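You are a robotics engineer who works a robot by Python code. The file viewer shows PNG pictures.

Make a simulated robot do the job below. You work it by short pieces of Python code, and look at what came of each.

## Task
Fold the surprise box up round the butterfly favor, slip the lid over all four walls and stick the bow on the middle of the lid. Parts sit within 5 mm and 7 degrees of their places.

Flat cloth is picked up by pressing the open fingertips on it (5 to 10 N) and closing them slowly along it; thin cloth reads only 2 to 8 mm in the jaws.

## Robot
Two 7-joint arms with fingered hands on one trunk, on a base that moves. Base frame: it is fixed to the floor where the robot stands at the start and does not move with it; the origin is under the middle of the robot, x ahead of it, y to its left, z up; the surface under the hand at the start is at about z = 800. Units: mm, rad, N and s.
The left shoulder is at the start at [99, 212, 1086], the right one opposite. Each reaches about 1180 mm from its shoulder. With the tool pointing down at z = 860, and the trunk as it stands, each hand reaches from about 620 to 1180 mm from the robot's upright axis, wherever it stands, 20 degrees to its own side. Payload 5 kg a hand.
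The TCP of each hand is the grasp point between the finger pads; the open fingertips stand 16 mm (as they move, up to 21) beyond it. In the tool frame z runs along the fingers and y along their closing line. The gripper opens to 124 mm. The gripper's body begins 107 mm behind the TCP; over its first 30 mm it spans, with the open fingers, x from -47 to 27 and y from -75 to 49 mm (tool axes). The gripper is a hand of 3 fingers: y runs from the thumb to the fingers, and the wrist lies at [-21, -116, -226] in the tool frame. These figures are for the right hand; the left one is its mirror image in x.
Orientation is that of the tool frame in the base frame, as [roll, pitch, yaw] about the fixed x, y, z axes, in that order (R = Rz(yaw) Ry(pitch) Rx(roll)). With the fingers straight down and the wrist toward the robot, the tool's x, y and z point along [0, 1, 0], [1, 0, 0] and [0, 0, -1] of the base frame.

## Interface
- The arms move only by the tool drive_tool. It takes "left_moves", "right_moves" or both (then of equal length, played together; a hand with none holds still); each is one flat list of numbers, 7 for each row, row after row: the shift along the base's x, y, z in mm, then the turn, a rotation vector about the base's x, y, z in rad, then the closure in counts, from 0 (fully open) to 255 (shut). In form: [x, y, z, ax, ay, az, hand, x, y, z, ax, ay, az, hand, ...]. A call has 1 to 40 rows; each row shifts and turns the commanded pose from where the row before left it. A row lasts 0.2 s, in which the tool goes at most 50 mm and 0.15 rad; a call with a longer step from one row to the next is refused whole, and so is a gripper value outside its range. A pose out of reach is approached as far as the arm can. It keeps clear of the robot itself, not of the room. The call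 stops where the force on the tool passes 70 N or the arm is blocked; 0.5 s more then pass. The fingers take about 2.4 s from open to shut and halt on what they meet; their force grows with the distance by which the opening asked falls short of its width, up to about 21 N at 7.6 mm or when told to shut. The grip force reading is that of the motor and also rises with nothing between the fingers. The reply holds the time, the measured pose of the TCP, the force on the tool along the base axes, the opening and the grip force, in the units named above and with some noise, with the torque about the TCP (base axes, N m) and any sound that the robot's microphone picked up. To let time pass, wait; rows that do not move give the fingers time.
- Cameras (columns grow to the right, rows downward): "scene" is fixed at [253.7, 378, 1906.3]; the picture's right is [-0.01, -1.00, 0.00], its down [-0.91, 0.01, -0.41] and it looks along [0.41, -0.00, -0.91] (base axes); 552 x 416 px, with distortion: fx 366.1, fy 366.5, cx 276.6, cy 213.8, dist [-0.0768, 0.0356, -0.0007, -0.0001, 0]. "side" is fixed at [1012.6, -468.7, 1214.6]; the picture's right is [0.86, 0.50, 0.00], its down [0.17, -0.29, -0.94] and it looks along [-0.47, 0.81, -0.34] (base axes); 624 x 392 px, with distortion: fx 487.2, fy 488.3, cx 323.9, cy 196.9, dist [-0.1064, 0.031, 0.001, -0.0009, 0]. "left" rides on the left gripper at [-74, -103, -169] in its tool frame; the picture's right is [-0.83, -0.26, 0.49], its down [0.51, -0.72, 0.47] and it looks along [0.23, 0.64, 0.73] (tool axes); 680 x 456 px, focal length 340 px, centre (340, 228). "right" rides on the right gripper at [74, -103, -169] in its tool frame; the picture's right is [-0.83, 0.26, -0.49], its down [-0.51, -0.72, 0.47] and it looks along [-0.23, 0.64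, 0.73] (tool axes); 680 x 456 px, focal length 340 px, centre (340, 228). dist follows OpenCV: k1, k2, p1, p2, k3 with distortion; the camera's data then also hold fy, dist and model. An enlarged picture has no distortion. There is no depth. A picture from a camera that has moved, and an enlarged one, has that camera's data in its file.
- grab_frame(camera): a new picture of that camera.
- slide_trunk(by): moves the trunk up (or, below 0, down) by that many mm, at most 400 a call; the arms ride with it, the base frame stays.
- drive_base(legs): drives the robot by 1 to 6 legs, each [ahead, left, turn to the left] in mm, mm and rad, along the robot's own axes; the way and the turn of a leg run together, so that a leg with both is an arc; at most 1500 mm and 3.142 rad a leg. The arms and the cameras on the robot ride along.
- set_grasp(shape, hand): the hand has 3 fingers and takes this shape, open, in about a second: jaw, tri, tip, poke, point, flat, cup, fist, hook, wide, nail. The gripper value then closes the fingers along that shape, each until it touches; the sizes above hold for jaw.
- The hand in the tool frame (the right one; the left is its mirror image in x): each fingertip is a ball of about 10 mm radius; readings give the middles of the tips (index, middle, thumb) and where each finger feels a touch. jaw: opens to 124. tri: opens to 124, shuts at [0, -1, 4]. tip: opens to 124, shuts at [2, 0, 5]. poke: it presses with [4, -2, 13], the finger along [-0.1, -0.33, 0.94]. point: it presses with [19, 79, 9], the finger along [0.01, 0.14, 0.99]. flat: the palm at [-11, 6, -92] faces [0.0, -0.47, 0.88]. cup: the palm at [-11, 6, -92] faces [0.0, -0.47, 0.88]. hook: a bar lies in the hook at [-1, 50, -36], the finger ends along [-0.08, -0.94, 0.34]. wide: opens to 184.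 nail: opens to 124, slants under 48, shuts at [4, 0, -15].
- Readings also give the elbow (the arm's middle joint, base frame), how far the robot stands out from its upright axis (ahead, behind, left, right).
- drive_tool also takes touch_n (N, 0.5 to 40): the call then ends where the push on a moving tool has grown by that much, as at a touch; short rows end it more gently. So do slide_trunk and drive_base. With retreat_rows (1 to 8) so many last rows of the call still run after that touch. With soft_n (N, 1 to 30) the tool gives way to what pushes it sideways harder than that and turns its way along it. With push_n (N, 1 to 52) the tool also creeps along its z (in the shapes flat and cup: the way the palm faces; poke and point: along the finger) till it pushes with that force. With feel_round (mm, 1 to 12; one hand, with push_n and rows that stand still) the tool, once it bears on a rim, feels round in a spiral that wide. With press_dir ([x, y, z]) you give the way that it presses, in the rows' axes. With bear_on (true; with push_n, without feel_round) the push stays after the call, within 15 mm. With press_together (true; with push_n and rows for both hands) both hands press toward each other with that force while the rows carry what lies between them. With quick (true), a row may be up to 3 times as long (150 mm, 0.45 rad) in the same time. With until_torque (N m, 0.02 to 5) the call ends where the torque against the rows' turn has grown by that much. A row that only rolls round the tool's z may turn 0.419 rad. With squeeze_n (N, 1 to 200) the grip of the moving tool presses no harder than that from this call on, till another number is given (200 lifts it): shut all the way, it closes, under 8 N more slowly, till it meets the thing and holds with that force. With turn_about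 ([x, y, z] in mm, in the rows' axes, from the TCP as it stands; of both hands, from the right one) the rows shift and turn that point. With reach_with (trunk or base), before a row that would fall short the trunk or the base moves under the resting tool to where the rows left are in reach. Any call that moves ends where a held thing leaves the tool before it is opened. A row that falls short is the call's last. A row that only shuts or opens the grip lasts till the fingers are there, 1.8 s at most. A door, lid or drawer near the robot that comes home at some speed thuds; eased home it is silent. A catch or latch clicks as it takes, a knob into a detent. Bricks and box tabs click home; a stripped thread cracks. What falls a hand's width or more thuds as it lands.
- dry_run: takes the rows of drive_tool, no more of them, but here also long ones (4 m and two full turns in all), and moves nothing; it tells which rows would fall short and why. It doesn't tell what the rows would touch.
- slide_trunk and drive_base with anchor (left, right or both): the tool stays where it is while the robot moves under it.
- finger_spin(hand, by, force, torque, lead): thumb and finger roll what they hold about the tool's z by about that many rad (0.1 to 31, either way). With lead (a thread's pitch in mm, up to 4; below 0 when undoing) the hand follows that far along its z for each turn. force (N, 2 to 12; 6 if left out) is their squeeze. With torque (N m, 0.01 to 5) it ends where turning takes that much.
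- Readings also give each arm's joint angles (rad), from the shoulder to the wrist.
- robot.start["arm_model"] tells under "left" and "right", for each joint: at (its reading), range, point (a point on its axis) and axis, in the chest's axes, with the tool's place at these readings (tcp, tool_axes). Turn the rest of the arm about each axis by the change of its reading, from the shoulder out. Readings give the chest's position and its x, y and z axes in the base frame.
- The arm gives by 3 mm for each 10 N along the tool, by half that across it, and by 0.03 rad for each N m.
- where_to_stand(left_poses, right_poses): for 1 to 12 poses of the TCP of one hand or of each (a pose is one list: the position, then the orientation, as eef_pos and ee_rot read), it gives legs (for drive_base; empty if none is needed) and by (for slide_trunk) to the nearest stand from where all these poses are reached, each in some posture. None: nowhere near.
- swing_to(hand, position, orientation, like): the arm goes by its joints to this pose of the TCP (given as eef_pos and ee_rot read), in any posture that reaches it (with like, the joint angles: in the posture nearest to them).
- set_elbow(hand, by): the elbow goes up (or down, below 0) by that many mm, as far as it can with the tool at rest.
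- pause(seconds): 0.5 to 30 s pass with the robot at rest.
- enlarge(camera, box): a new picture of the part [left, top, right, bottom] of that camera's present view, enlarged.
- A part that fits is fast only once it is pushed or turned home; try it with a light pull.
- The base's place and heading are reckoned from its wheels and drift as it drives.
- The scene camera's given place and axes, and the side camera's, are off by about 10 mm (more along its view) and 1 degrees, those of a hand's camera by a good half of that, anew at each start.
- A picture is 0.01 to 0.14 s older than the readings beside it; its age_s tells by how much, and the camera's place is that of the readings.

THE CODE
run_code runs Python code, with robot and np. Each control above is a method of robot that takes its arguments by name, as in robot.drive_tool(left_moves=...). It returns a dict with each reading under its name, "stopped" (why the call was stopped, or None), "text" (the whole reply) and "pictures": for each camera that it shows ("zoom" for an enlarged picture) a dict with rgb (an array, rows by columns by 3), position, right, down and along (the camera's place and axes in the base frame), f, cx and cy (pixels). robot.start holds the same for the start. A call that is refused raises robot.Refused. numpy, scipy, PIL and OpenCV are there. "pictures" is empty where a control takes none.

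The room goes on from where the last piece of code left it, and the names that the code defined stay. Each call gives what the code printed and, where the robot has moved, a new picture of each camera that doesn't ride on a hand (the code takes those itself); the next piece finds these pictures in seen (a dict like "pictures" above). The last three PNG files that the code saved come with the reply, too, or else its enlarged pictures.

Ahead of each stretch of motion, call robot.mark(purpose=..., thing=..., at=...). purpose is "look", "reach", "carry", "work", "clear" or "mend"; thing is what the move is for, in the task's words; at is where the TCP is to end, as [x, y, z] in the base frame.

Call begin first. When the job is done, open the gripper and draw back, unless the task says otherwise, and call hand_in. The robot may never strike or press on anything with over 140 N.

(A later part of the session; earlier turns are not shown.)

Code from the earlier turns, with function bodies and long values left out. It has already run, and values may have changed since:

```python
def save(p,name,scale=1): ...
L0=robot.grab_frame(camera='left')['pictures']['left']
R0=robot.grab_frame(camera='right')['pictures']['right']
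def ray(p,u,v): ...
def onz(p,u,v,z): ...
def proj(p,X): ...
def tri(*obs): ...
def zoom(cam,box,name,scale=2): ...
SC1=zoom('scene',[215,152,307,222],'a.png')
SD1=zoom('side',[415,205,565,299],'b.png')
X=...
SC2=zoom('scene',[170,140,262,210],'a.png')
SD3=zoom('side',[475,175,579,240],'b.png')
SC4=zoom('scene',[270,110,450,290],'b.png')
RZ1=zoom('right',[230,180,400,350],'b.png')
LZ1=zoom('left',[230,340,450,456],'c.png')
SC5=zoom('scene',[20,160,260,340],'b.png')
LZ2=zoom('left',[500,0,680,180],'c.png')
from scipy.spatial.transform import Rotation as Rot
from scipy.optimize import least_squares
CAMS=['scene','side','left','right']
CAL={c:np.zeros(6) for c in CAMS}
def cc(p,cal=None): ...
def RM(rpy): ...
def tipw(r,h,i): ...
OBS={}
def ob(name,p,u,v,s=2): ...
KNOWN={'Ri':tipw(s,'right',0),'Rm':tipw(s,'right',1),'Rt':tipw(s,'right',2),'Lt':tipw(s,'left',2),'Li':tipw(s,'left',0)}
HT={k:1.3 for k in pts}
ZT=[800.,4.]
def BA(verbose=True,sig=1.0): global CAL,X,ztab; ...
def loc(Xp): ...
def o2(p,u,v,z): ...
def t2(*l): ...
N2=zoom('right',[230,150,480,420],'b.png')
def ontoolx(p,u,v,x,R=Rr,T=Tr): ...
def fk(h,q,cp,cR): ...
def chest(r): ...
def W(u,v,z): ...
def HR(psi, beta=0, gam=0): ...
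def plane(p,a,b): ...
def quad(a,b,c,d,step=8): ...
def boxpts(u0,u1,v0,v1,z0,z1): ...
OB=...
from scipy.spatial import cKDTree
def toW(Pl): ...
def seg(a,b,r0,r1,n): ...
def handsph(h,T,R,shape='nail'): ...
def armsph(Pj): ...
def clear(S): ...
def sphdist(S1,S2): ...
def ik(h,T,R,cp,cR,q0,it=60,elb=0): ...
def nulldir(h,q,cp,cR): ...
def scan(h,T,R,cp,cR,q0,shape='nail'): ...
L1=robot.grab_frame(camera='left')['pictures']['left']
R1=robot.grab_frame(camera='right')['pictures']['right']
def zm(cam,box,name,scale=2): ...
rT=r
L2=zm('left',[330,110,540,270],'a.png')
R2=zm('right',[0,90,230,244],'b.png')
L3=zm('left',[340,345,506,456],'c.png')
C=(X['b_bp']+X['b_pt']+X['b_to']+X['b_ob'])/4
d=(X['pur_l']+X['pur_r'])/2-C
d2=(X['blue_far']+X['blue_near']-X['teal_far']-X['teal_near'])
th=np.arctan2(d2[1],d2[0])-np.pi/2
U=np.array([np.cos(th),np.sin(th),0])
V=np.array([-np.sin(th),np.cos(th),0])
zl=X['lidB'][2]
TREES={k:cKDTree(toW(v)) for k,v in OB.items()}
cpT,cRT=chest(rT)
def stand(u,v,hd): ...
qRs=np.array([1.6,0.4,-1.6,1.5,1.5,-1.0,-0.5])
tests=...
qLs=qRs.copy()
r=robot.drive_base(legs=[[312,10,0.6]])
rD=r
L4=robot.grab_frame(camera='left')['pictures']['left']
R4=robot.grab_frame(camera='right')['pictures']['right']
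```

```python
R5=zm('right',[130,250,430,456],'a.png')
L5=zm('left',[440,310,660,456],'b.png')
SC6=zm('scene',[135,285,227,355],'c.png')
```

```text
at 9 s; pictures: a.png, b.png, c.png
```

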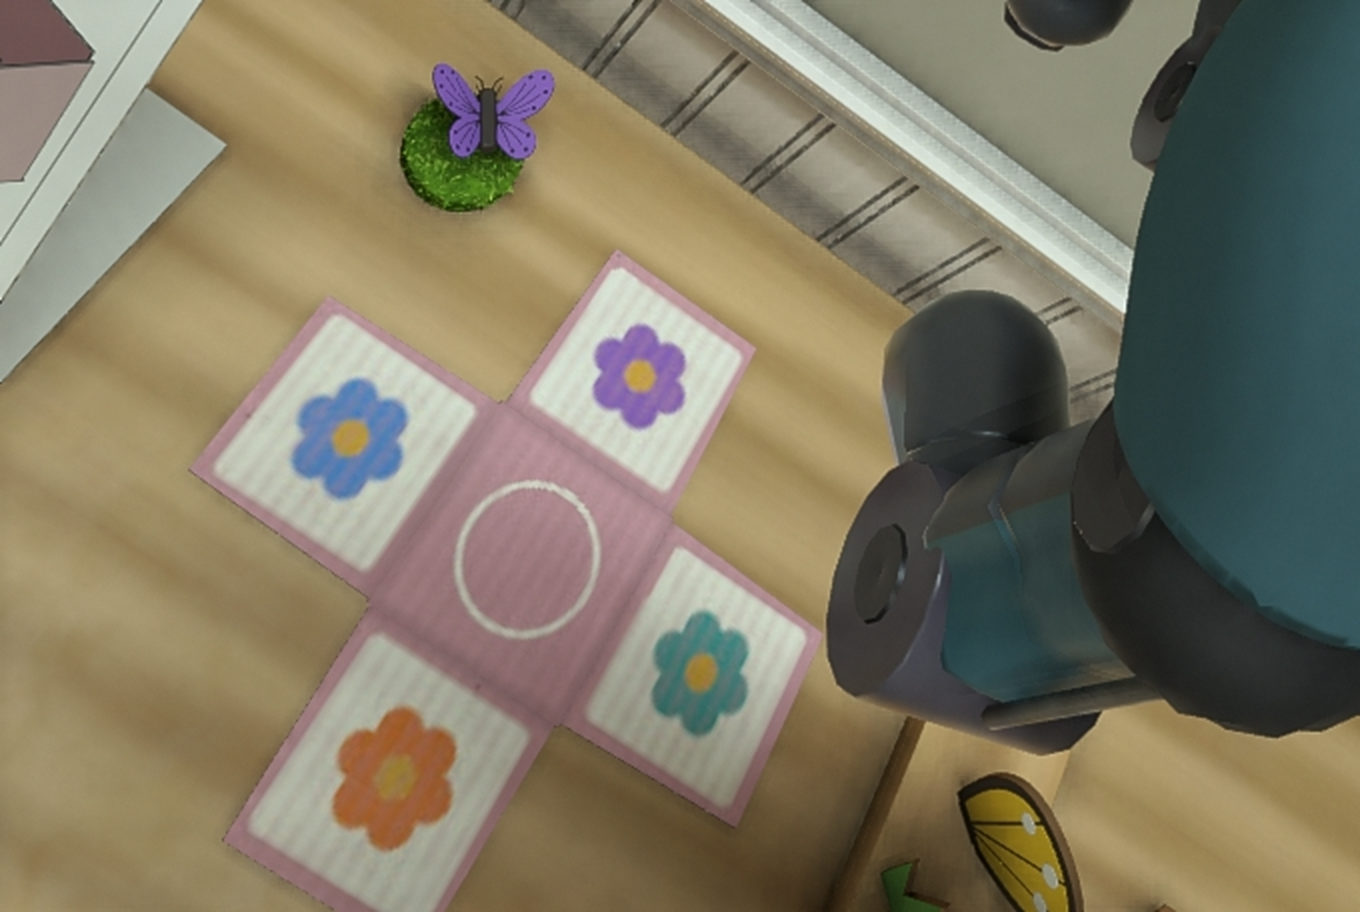

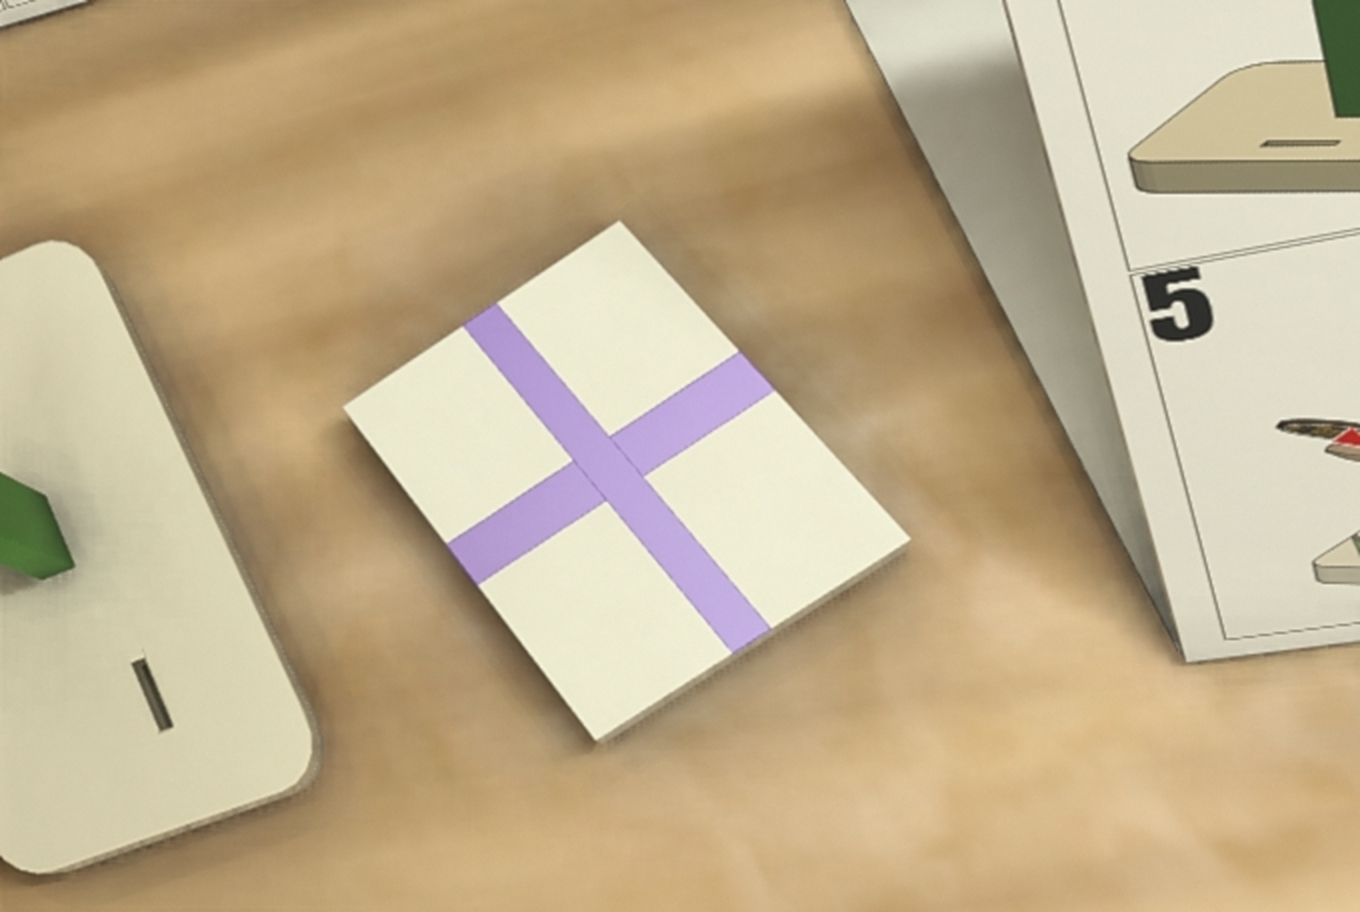

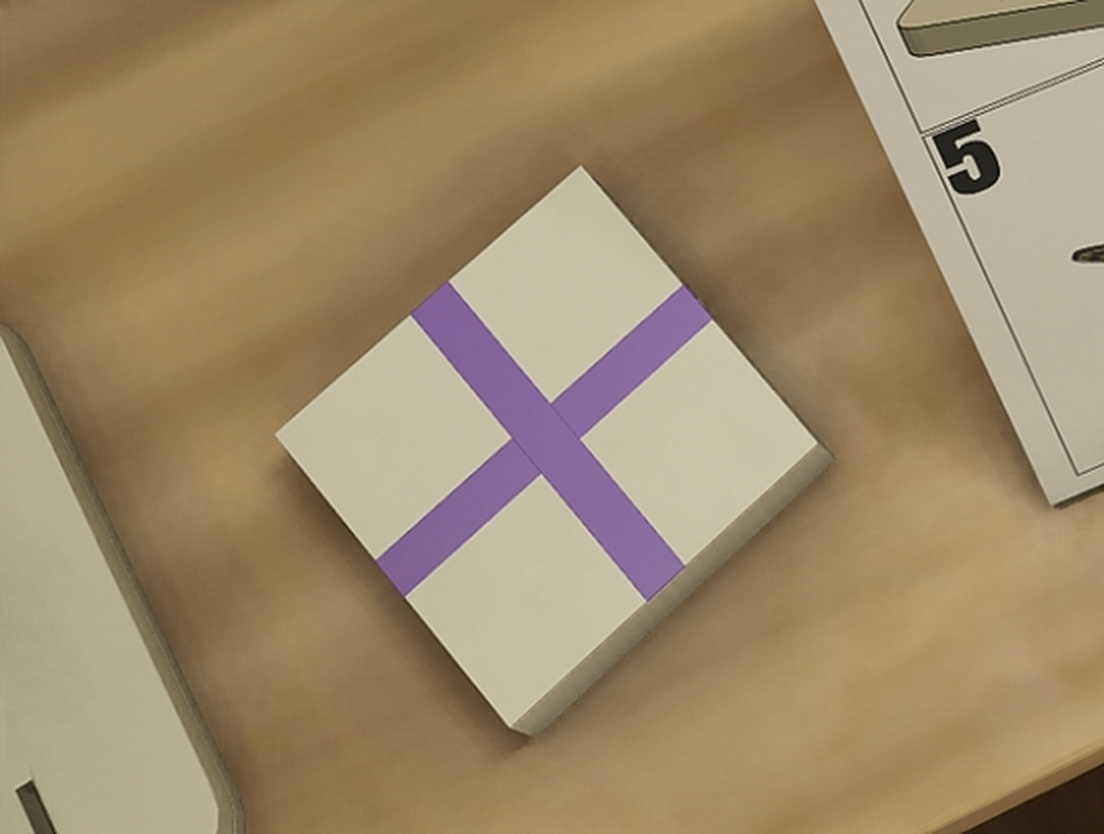

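```python
L6=zm('left',[400,150,580,250],'a.png')
L7=zm('left',[520,100,680,230],'b.png')
SC7=zm('scene',[195,65,287,135],'c.png')
```

```text
at 9 s; pictures: a.png, b.png, c.png
```

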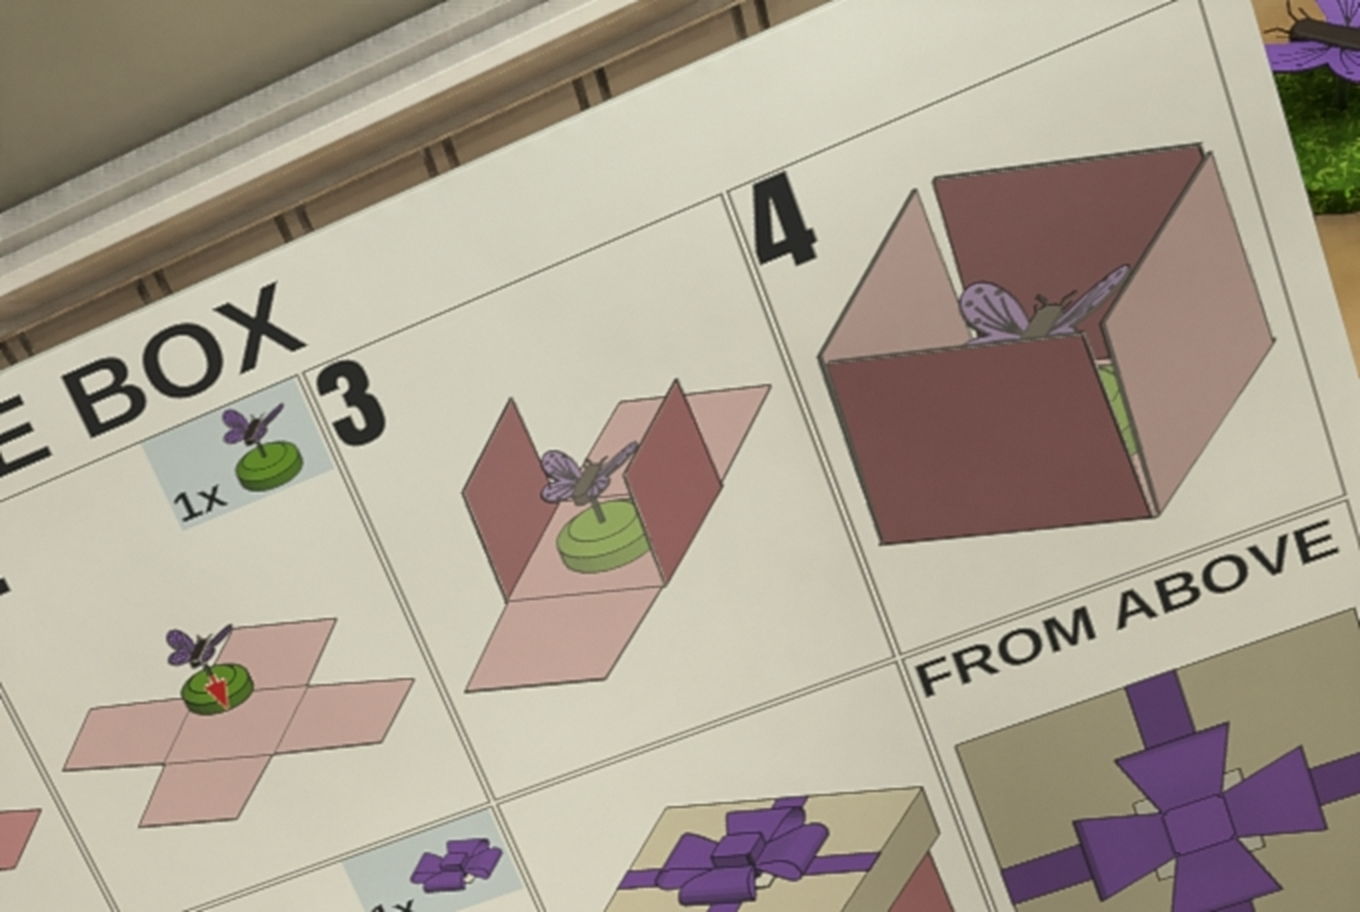

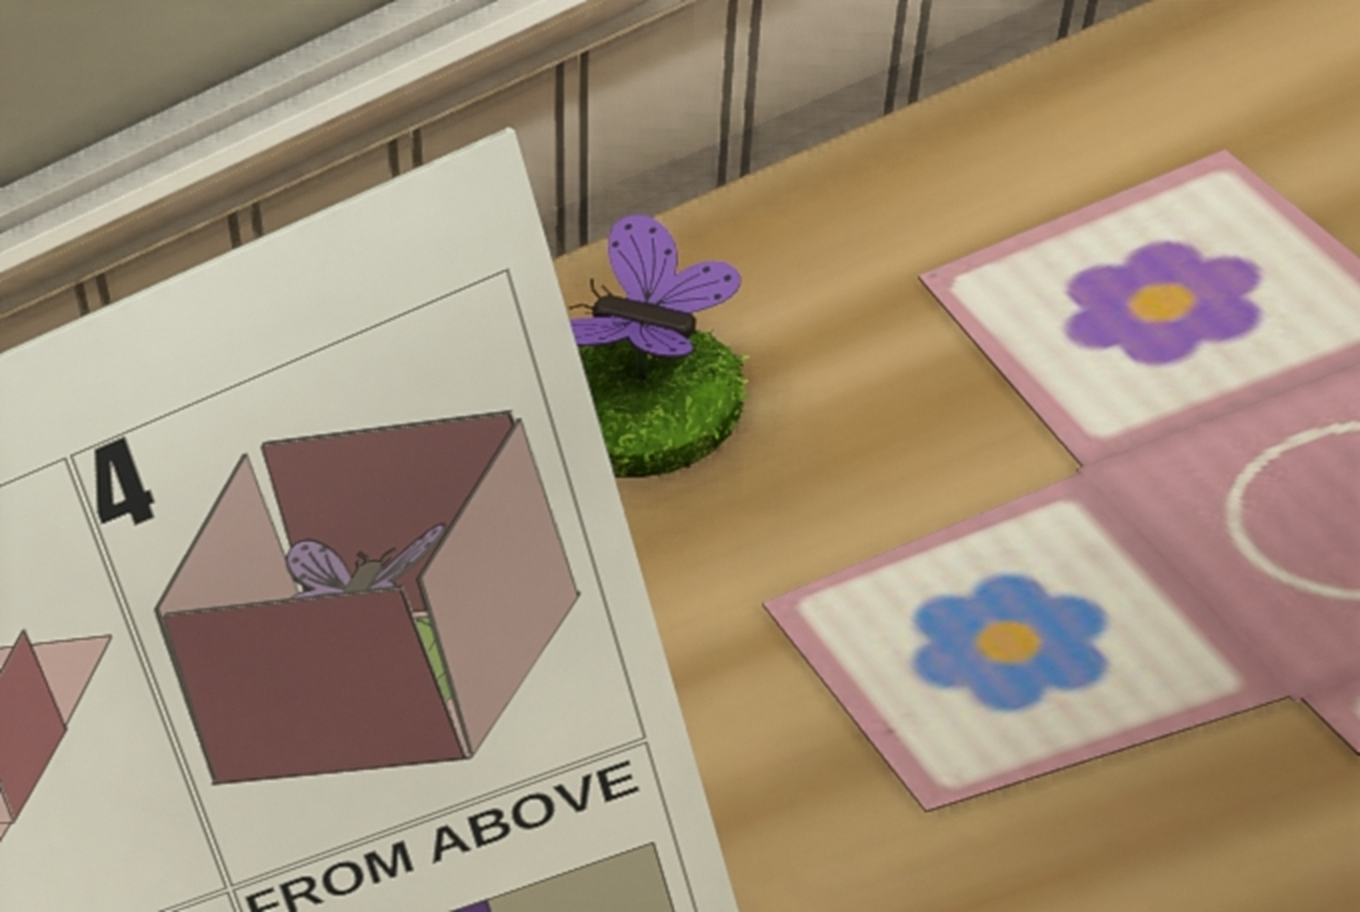

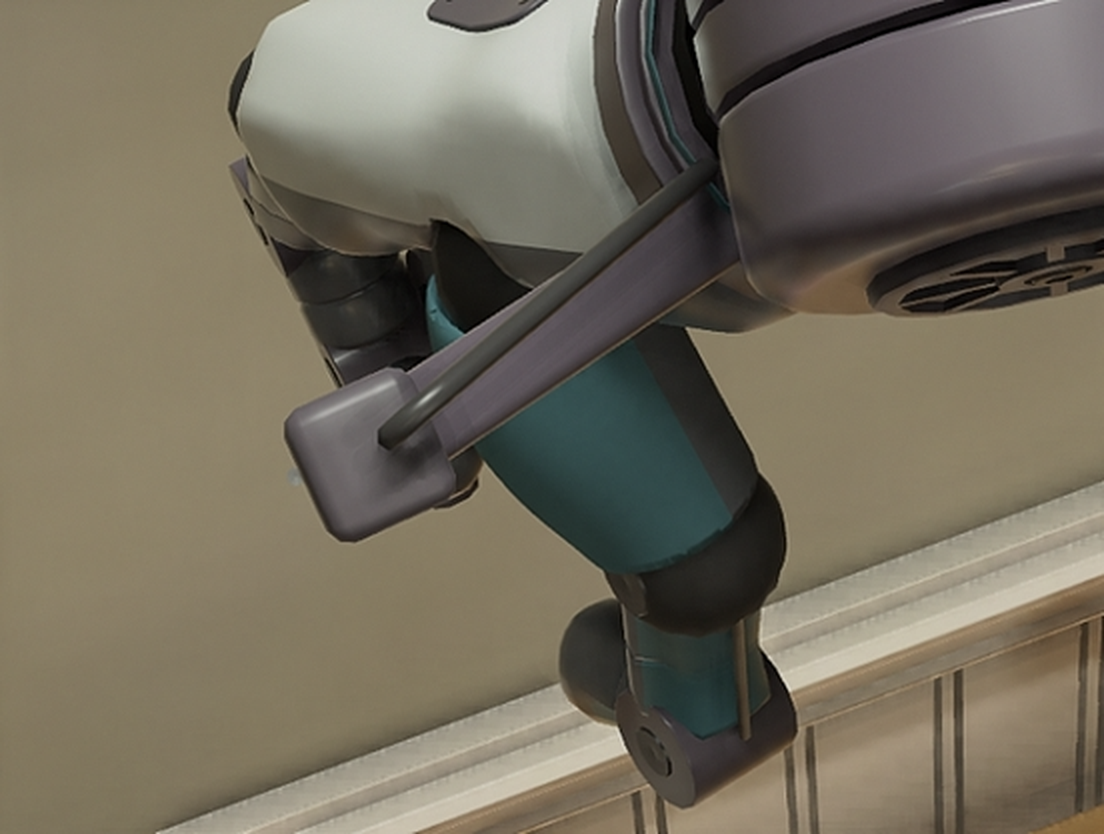

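```python
EP0=set(id(p) for p in (R0,RZ1,L0,LZ1,LZ2,N2,L1,R1,L2,R2,L3))
CAL['G']=np.zeros(3); GC=np.array([850,430,0.])
def Gt(Xp,g,vec=False):
    Rz=Rot.from_euler('z',g[2]).as_matrix()
    return Rz@Xp if vec else Rz@(Xp-GC)+GC+np.array([g[0],g[1],0])
def cc(p,cal=None):
    cal=cal or CAL; c=cal[p['cam']]
    M=np.array([p['right'],p['down'],p['along']],float).T
    U_,_,Vt=np.linalg.svd(M); M=U_@Vt
    M2=M@Rot.from_rotvec(c[3:]).as_matrix(); o=np.array(p['position'])+M@c[:3]
    if p['cam'] in('scene','side') or id(p) in EP0: o=Gt(o,cal['G']); M2=Gt(M2,cal['G'],True)
    return dict(position=o,right=M2[:,0],down=M2[:,1],along=M2[:,2],f=p['f'],cx=p['cx'],cy=p['cy'])
KNOWN1={}
from scipy.sparse import lil_matrix
def BA(verbose=True):
    global CAL,X,ztab
    names=list(OBS); x0=[]
    for n in names:
        if n in KNOWN: x0.append(KNOWN[n])
        elif n in KNOWN1: x0.append(KNOWN1[n])
        elif n in X: x0.append(X[n])
        elif len(OBS[n])>1: x0.append(tri(*[(cc(p),u,v) for p,u,v in OBS[n]])[0])
        else: p,u,v=OBS[n][0]; x0.append(onz(cc(p),u,v,800))
    x0=np.r_[np.concatenate([CAL[c] for c in CAMS]),CAL['G'],ZT[0],np.ravel(x0)]
    def unp(x):
        cal={c:x[6*i:6*i+6] for i,c in enumerate(CAMS)}; cal['G']=x[24:27]; return cal,x[27],x[28:].reshape(-1,3)
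    own=[]
    def f(x,det=False):
        cal,zt,Xs=unp(x); out=[];cache={};D={}; own.clear()
        for c in CAMS:
            k=1 if c in('scene','side') else 0.55
            out+=list(cal[c][:3]/(k*np.array([6,6,10])))+list(cal[c][3:]/(k*0.011))
        out+=list(cal['G']/[10,10,0.02]); out.append((zt-ZT[0])/ZT[1]); own.extend([-1]*len(out))
        for j,(n,Xp) in enumerate(zip(names,Xs)):
            for p,u,v in OBS[n]:
                if id(p) not in cache: cache[id(p)]=cc(p,cal)
                q=cache[id(p)]; dist=np.linalg.norm(Xp-q['position'])
                e=(proj(q,Xp)-[u,v])*dist/q['f']
                out+=list(e/np.hypot(0.35,0.7*dist/q['f']))
                if det: D.setdefault(n,[]).append((p['cam'][:2],np.round(e,1).tolist()))
            if n in KNOWN: out+=list((Xp-Gt(KNOWN[n],cal['G']))/1.0)
            if n in KNOWN1: out+=list((Xp-KNOWN1[n])/0.7)
            if n in HT: out.append((Xp[2]-zt-HT[n])/0.5)
            own.extend([j]*(len(out)-len(own)))
        return D if det else np.array(out)
    def jac(x):
        f0=f(x); o=np.array(own); J=np.zeros((len(f0),len(x)))
        for i in range(28):
            dx=np.zeros(len(x)); h=1e-5; dx[i]=h; J[:,i]=(f(x+dx)-f0)/h
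        for k in range(3):
            dx=np.zeros(len(x)); dx[28+k::3]=1e-4; d=(f(x+dx)-f0)/1e-4; m=np.where(o>=0)[0]; J[m,28+3*o[m]+k]=d[m]
        return J
    sol=least_squares(f,x0,jac=jac,loss='soft_l1',x_scale='jac',max_nfev=60)
    CAL,ztab,Xs=unp(sol.x); X=dict(zip(names,Xs))
    for c in CAMS: print(c,CAL[c][:3],np.degrees(CAL[c][3:]))
    print('G',CAL['G'][:2],np.degrees(CAL['G'][2]),'ztab',ztab,'cost',sol.cost)
    D=f(sol.x,True)
    for n in names:
        if verbose or max(np.abs(e).max() for c,e in D[n])>1.2: print(n,X[n],D[n])
for n,l in {'pur_l':[(R5,617,250),(L7,918,277)],'pur_r':[(R5,755,349),(L7,1225,151)],'teal_far':[(R5,823,634)],'teal_near':[(R5,736,828)],'blue_far':[(R5,330,296),(L7,761,605)],'blue_near':[(R5,188,469),(L7,926,809)],
 'fblue':[(R5,350,438),(L7,1008,642)],'fpur':[(R5,640,377),(L7,1162,302)],'fteal':[(R5,701,673)],'for':[(R5,395,778)],'b_bp':[(R5,503,402),(L7,1081,469)],'b_to':[(R5,557,725)],'b_ob':[(R5,368,602),(L7,1297,699)],'or_l':[(R5,222,839)],
 'lidA':[(SC6,275,434),(L5,343,407)],'lidB':[(SC6,580,166),(L5,619,221)],'lidC':[(SC6,818,445),(L5,910,539),(L3,774,654)],'lidD':[(SC6,510,726),(L5,595,740)],'lidCb':[(SC6,835,457),(L3,805,658)],
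 'psBL':[(L5,1185,661),(SC6,1054,505)],'ssTR':[(L7,510,128)],'fav_head':[(R5,488,93),(L7,600,305)],'fav_tail':[(R5,488,146),(L7,688,322)],
 'fwR':[(SC2,502,271),(SD3,800,331),(R5,549,72),(L7,630,215)],'fwL':[(SC2,406,397),(SD3,566,252),(R5,437,65)],'Rt2':[(SC7,616,657),(R5,977,382)]}.items():
    for o in l: ob(n,*o)
KNOWN1['Rt2']=tipw(rD,'right',2); HT['or_l']=1.3; HT['lidCb']=0
for k in ('lidA','lidB','psBL'): X.pop(k)
BA(False)
def setbox():
    global C,th,U,V,TREES
    C=(X['b_bp']+X['b_pt']+X['b_to']+X['b_ob'])/4
    d2=(X['blue_far']+X['blue_near']-X['teal_far']-X['teal_near']); th=np.arctan2(d2[1],d2[0])-np.pi/2
    U=np.array([np.cos(th),np.sin(th),0]);V=np.array([-np.sin(th),np.cos(th),0]); print(C,np.degrees(th))
    TREES={k:cKDTree(toW(v)) for k,v in OB.items()}
setbox()
for n in X:
    if n[:3] in('lid','fav','fwR','fwL','psT','psB','ssT','pur','blu','tea','or_','kno'): print(n,X[n],loc(X[n]))
print('stem foot',[loc(onz(cc(SD3),597/2,510/2,z)) for z in (812,815,818)])
```

```text
scene [ -7.59   4.89 -12.72] [1.45 0.04 0.17]
side [-0.31 -1.75 -5.62] [0.01 0.55 0.06]
left [-3.04 -1.16 -4.93] [-0.18 -0.35 -0.28]
right [-1.5  -1.76 -3.89] [-0.52  0.33  0.63]
G [-0.48 -5.72] -0.582777403144993 ztab 797.2782941423457 cost 82.67428488717792
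blue_far [840.91 565.73 798.36] [('sc', [-0.2, -0.2]), ('si', [-0.2, 0.1]), ('le', [-0.3, -0.0]), ('ri', [-1.7, 0.2]), ('le', [0.3, -0.8])]
red [819.28  43.49 813.25] [('sc', [0.2, -0.0]), ('si', [-0.5, 0.0]), ('ri', [0.5, -1.9]), ('le', [-0.3, 1.1])]
psBR [560.   148.27 802.12] [('sc', [3.3, -2.0]), ('si', [-0.5, -0.2]), ('le', [-0.2, 0.3])]
ssTR [ 795.57  626.18 1066.  ] [('sc', [1.6, -0.7]), ('si', [-0.8, 0.1]), ('le', [-0.2, -0.0])]
ball2 [845.89 188.81 858.83] [('sc', [0.1, 0.0]), ('si', [0.1, -0.2]), ('le', [-0.0, 1.5]), ('ri', [0.6, 0.1])]
fav_tail [913.65 582.8  845.87] [('sc', [0.0, -0.2]), ('si', [-0.1, 0.0]), ('le', [0.2, -1.4]), ('ri', [-0.2, -0.3]), ('le', [-0.1, 0.3])]
fwL [907.   621.66 857.35] [('sc', [0.2, 0.4]), ('si', [1.9, -0.2]), ('ri', [-1.2, 0.3])]
Rt2 [ 754.03  440.81 1308.18] [('sc', [-0.5, 0.2]), ('ri', [0.2, 1.9])]
[857.69 429.74 798.52] 24.251683870237297
blue_far [840.91 565.73 798.36] [ 40.56 130.89 798.36]
blue_near [766.93 531.77 798.64] [-40.84 130.3  798.64]
pur_l [960.18 520.38 798.33] [130.68  40.54 798.33]
pur_r [993.69 446.34 798.2 ] [130.82 -40.73 798.2 ]
teal_near [874.01 293.97 798.74] [ -40.89 -130.49  798.74]
knot [702.72 -14.3  841.5 ] [-323.68 -341.2   841.5 ]
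psTR [ 700.55  205.19 1065.29] [-235.51 -140.18 1065.29]
psBR [560.   148.27 802.12] [-387.03 -134.35  802.12]
psTL [ 544.69  597.32 1065.49] [-216.55  281.36 1065.49]
ssTR [ 795.57  626.18 1066.  ] [  24.05  204.62 1066.  ]
ssTL [ 625.42 1013.28 1064.35] [  27.92  627.45 1064.35]
lidA [420.41 731.82 831.47] [-274.61  455.04  831.47]
teal_far [948.36 327.34 798.6 ] [  40.61 -130.6   798.6 ]
lidB [486.83 661.94 829.42] [-242.76  364.04  829.42]
psBL [403.07 540.01 808.8 ] [-369.2   287.27  808.8 ]
fav_head [925.95 604.33 845.61] [133.95 131.15 845.61]
fav_tail [913.65 582.8  845.87] [113.9  116.57 845.87]
or_l [722.16 414.1  798.58] [-129.99   41.42  798.58]
lidC [416.02 596.07 830.61] [-334.37  333.07  830.61]
lidD [350.34 666.03 833.19] [-365.52  423.84  833.19]
lidCb [417.64 597.96 797.28] [-332.12  334.13  797.28]
fwR [950.06 596.8  856.83] [152.84 114.38 856.83]
fwL [907.   621.66 857.35] [123.79 154.74 857.35]
stem foot [array([127.76, 132.48, 812.  ]), array([125.04, 124.93, 815.  ]), array([122.33, 117.37, 818.  ])]
at 9 s; pictures: none, as the robot has not moved
```

```python
from scipy.spatial.transform import Slerp
from scipy.interpolate import PchipInterpolator
def pose(h,rr=None):
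    rr=rr or r; return np.array(rr[h+'_eef_pos'],float),RM(rr[h+'_ee_rot'])
GR={'left':0,'right':170}
def path(h,wps,step=35,rstep=0.11,start=None,n=None,ease=True):
    # wps: list of (T,R,grip); smooth curve through them; returns list of (T,R,g)
    T0,R0_=start or pose(h); pts_=[(T0,R0_,GR[h])]+[(np.array(a,float),b,c) for a,b,c in wps]
    s=[0]
    for a,b in zip(pts_,pts_[1:]):
        s.append(s[-1]+max(np.linalg.norm(b[0]-a[0])/step,Rot.from_matrix(b[1]@a[1].T).magnitude()/rstep,abs(b[2]-a[2])/21,0.3))
    s=np.array(s); Tl=np.array([loc(p[0]) for p in pts_]); fT=PchipInterpolator(s,Tl) if len(s)>2 else (lambda t:Tl[0]+(Tl[1]-Tl[0])*t/s[-1])
    sl=Slerp(s,Rot.from_matrix([p[1] for p in pts_]))
    N=n or int(np.ceil(s[-1]*(1.15 if ease else 1)))
    t=np.linspace(0,1,N+1)[1:]
    if ease and N>3: t=0.6*t+0.4*(3*t**2-2*t**3)
    t=np.clip(t*s[-1],0,s[-1])
    return [(W(*fT(x)),sl(x).as_matrix(),int(round(np.interp(x,s,[p[2] for p in pts_])))) for x in t]
def rows(h,P_,start=None):
    T,R=start or pose(h); out=[]
    for a,b,g in P_:
        out+=[*(a-T),*Rot.from_matrix(b@R.T).as_rotvec(),g]; T,R=a,b
    return [float(x) for x in out]
def sim(h,P_,shape='nail',every=1,q0=None):
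    cp,cR=chest(r); q=np.array(q0 if q0 is not None else r[h+'_joint angles']); worst={}
    for i,(T,R,g) in enumerate(P_):
        q,ok=ik(h,T,R,cp,cR,q); Pj=fk(h,q,cp,cR)[2]; ca=clear(armsph(Pj)); ch=clear(handsph(h,T,R,shape))
        if i%every==0 or i==len(P_)-1 or not ok:
            ka=min(ca,key=ca.get); kh=min(ch,key=ch.get); print(i,loc(T).round(),ok,'elb',loc(Pj[3]).round(),ka,ca[ka],'hand',kh,ch[kh],q.round(2))
    return q
def status(h,shape='nail'):
    T,R=pose(h); Pj=fk(h,r[h+'_joint angles'],*chest(r))[2]
    y=R[:,1]; print(h,'t',r['time_s'],'TCP',loc(T),'psi %.1f beta %.1f gam %.1f'%(np.degrees(np.arctan2(y@V,y@U)),np.degrees(np.arcsin(-y[2])),np.degrees(np.arcsin(-R[2,0]))),'open',r[h+'_gripper_width'],'gf',r[h+'_gripper_force'],'F',r[h+'_wrist_force'],r.get(h+'_mean force'),'stopped',r['stopped'])
    print('   elbow',loc(r[h+'_elbow']).round(),'q',r[h+'_joint angles'],'arm',clear(armsph(Pj)),'hand',clear(handsph(h,T,R,shape)),'tips',r[h+'_fingertips'])
    extra=[l for l in r['text'].split('\n') if not any(l.startswith(k) for k in ('time_s','left_eef','left_ee_','left_wrist','left_mean','left_mom','left_grip','left_shape','left_fingert','left_joint a','left_elb','right_eef','right_ee_','right_wrist','right_mean','right_mom','right_grip','right_shape','right_fingert','right_joint a','right_elb','trunk','robot x','stands','chest','right joints allow','left joints allow'))]
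    if extra: print('  ',extra)
def go(h,P_,shape='nail',**kw):
    global r
    r=robot.drive_tool(**{h+'_moves':rows(h,P_)},**kw); GR[h]=P_[-1][2]; status(h,shape); return r
GR['right']=0
P1=path('right',[(W(110,110,1020),HR(58),50),(W(124,124,900),HR(64),70)])
sim('right',P1,'jaw',2)
print(robot.dry_run(right_moves=rows('right',P1)+[0,0,-45,0,0,0,70,0,0,-47,0,0,0,70])['text'])
for psi in (56,64,72):
    o=scan('right',W(124,124,808),HR(psi),*chest(r),qRs); print(psi,clear(handsph('right',W(124,124,808),HR(psi),'jaw')),[(loc(a[1]).round().tolist(),min(a[2].values())) for a in o][::2])
```

```text
0 [ -44.   60. 1277.] True elb [-131. -378. 1301.] ply 255.0 hand wall 152.0 [ 1.59  0.45 -1.04  2.03  0.94 -1.91  1.22]
2 [  -5.   70. 1238.] True elb [-137. -390. 1278.] wall 242.0 hand wall 116.0 [ 1.54  0.47 -1.07  1.96  0.91 -1.73  1.04]
4 [  36.   81. 1186.] True elb [-145. -397. 1252.] wall 206.0 hand wall 80.0 [ 1.48  0.49 -1.1   1.86  0.91 -1.53  0.83]
6 [  72.   93. 1127.] True elb [-151. -395. 1226.] wall 162.0 hand wall 51.0 [ 1.42  0.48 -1.12  1.73  0.94 -1.34  0.58]
8 [  99.  103. 1064.] True elb [-157. -386. 1203.] wall 118.0 hand wall 34.0 [ 1.37  0.46 -1.15  1.59  1.02 -1.18  0.3 ]
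10 [ 113.  112. 1003.] True elb [-162. -371. 1180.] wall 88.0 hand wall 28.0 [ 1.32  0.43 -1.17  1.47  1.1  -1.07  0.07]
12 [121. 119. 945.] True elb [-168. -356. 1159.] wall 75.0 hand wall 23.0 [ 1.28  0.39 -1.19  1.37  1.12 -0.99 -0.05]
14 [124. 124. 900.] True elb [-174. -343. 1142.] wall 68.0 hand wall 23.0 [ 1.24  0.36 -1.21  1.29  1.15 -0.93 -0.15]
every row is in reach
right fingertips at the last pose, as now bent (base frame): [[916.0, 622.0, 825.0], [931.0, 586.0, 868.0], [915.0, 559.0, 827.0]]
56 {'ply': 221.0, 'sur': 104.0, 'rack': 167.0, 'stem': 526.0, 'wall': 14.0} [([-355.0, -74.0, 996.0], -57.0), ([-335.0, -138.0, 981.0], -55.0), ([-306.0, -201.0, 985.0], -23.0), ([-272.0, -256.0, 1008.0], 8.0), ([-235.0, -298.0, 1045.0], 38.0), ([-200.0, -324.0, 1094.0], 80.0), ([-169.0, -334.0, 1148.0], 83.0), ([-156.0, -332.0, 1177.0], 83.0), ([-134.0, -318.0, 1234.0], 83.0), ([-120.0, -287.0, 1289.0], 83.0), ([-116.0, -248.0, 1333.0], 83.0), ([-117.0, -223.0, 1352.0], 83.0)]
64 {'ply': 228.0, 'sur': 116.0, 'rack': 162.0, 'stem': 535.0, 'wall': 22.0} [([-341.0, -76.0, 1005.0], -64.0), ([-323.0, -136.0, 990.0], -49.0), ([-297.0, -196.0, 993.0], -21.0), ([-266.0, -250.0, 1014.0], 12.0), ([-232.0, -291.0, 1049.0], 41.0), ([-199.0, -318.0, 1095.0], 68.0), ([-170.0, -328.0, 1147.0], 68.0), ([-157.0, -328.0, 1174.0], 68.0), ([-136.0, -316.0, 1227.0], 68.0), ([-123.0, -293.0, 1274.0], 68.0), ([-118.0, -268.0, 1307.0], 68.0), ([-116.0, -248.0, 1326.0], 68.0), ([-117.0, -233.0, 1339.0], 68.0), ([-117.0, -226.0, 1344.0], 68.0)]
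72 {'ply': 238.0, 'sur': 106.0, 'rack': 159.0, 'stem': 525.0, 'wall': 31.0} [([-326.0, -76.0, 1016.0], -65.0), ([-311.0, -132.0, 1001.0], -43.0), ([-288.0, -189.0, 1003.0], -20.0), ([-259.0, -240.0, 1021.0], 17.0), ([-228.0, -281.0, 1053.0], 45.0), ([-197.0, -307.0, 1095.0], 52.0), ([-170.0, -319.0, 1144.0], 52.0), ([-158.0, -320.0, 1168.0], 52.0), ([-139.0, -311.0, 1217.0], 52.0), ([-126.0, -293.0, 1259.0], 52.0), ([-120.0, -273.0, 1290.0], 52.0), ([-117.0, -253.0, 1312.0], 52.0), ([-117.0, -238.0, 1325.0], 52.0), ([-117.0, -238.0, 1325.0], 52.0)]
at 9 s; pictures: scene, side
```

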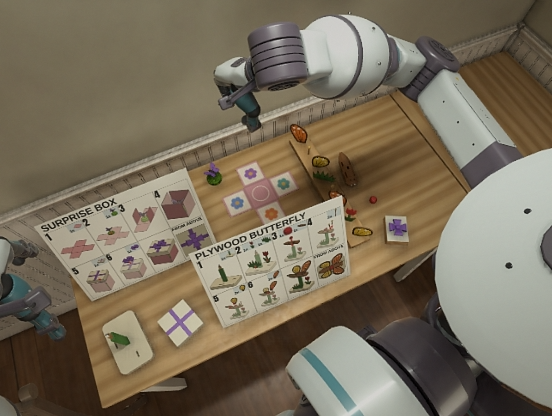

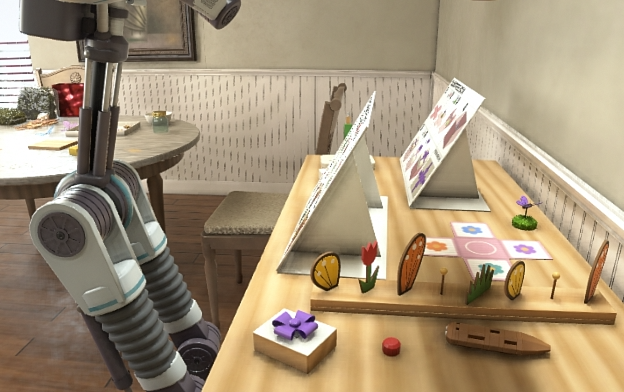

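```python
robot.mark(purpose='reach',thing='butterfly favor',at=W(124,124,808).tolist())
r=robot.set_grasp(shape='jaw',hand='right'); GR['right']=0
P1=path('right',[(W(108,108,1020),HR(60),50),(W(124,124,905),HR(68),70)])
go('right',P1,'jaw')
rA=r
R6=robot.grab_frame(camera='right')['pictures']['right']; R6['cam']='right'; save(R6,'a.png',2)
SD8=zm('side',[460,110,610,250],'b.png')
```

```text
right t 14.1 TCP [124.26 124.62 905.7 ] psi 68.0 beta 0.1 gam -0.0 open 91.7 gf 0.1 F [0.0, -0.3, -0.3] None stopped None
   elbow [-165. -338. 1166.] q [1.304, 0.36, -1.297, 1.243, 1.281, -0.894, -0.248] arm {'ply': 142.0, 'sur': 168.0, 'rack': 166.0, 'stem': 628.0, 'wall': 60.0} hand {'ply': 217.0, 'sur': 102.0, 'rack': 223.0, 'stem': 529.0, 'wall': 26.0} tips [[7.9, 54.3, 4.7], [-15.1, 55.3, 5.7], [0.3, -54.7, 3.8]]
at 14 s; pictures: scene, side, a.png, b.png
```

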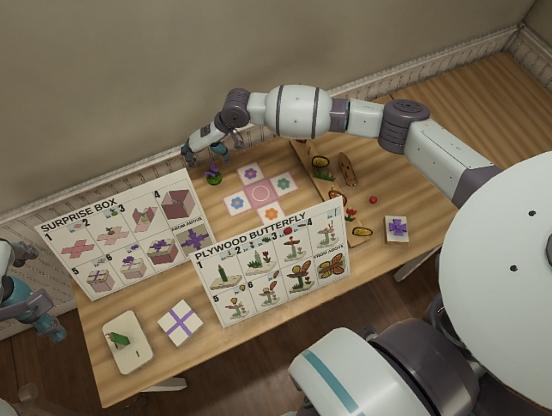

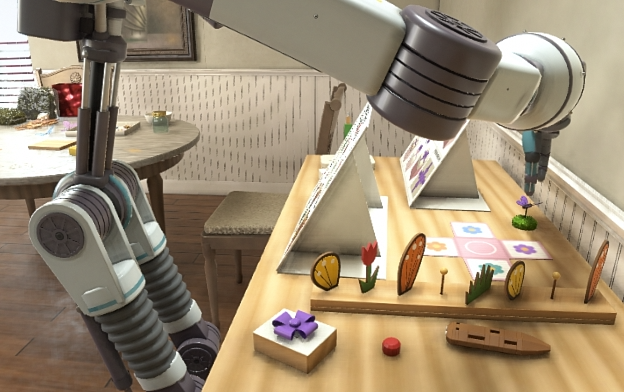

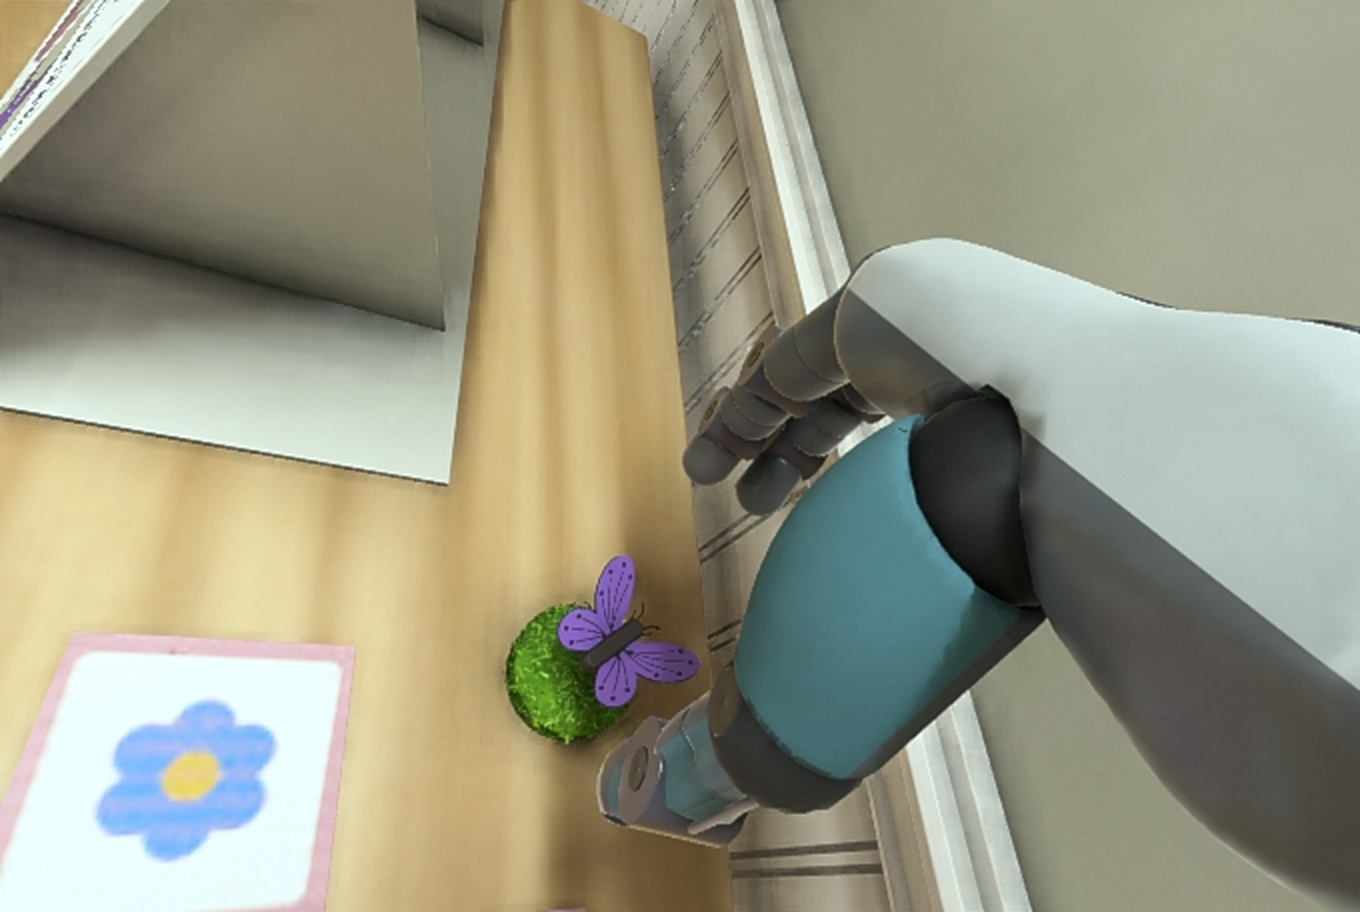

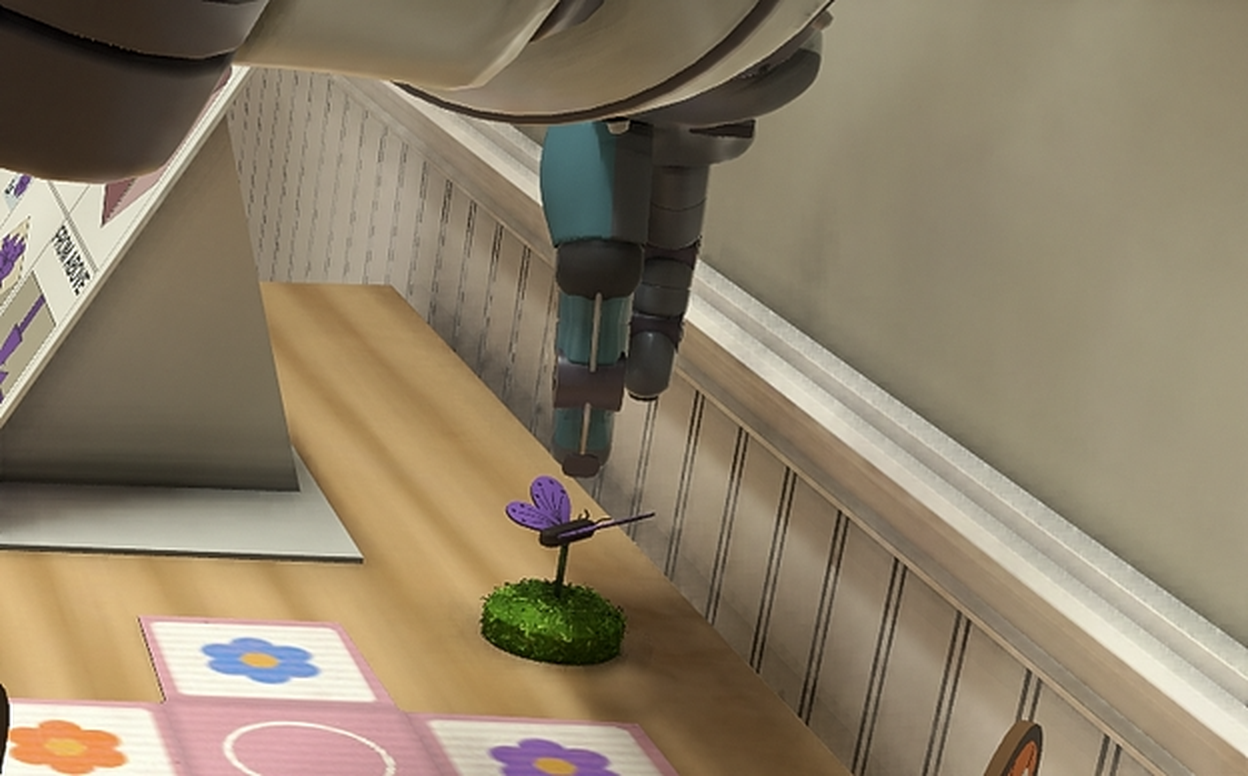

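```python
R7=zm('right',[220,200,420,400],'a.png')
R8=zm('right',[20,300,200,456],'b.png')
R9=zm('right',[120,305,234,381],'c.png')
```

```text
at 14 s; pictures: a.png, b.png, c.png
```

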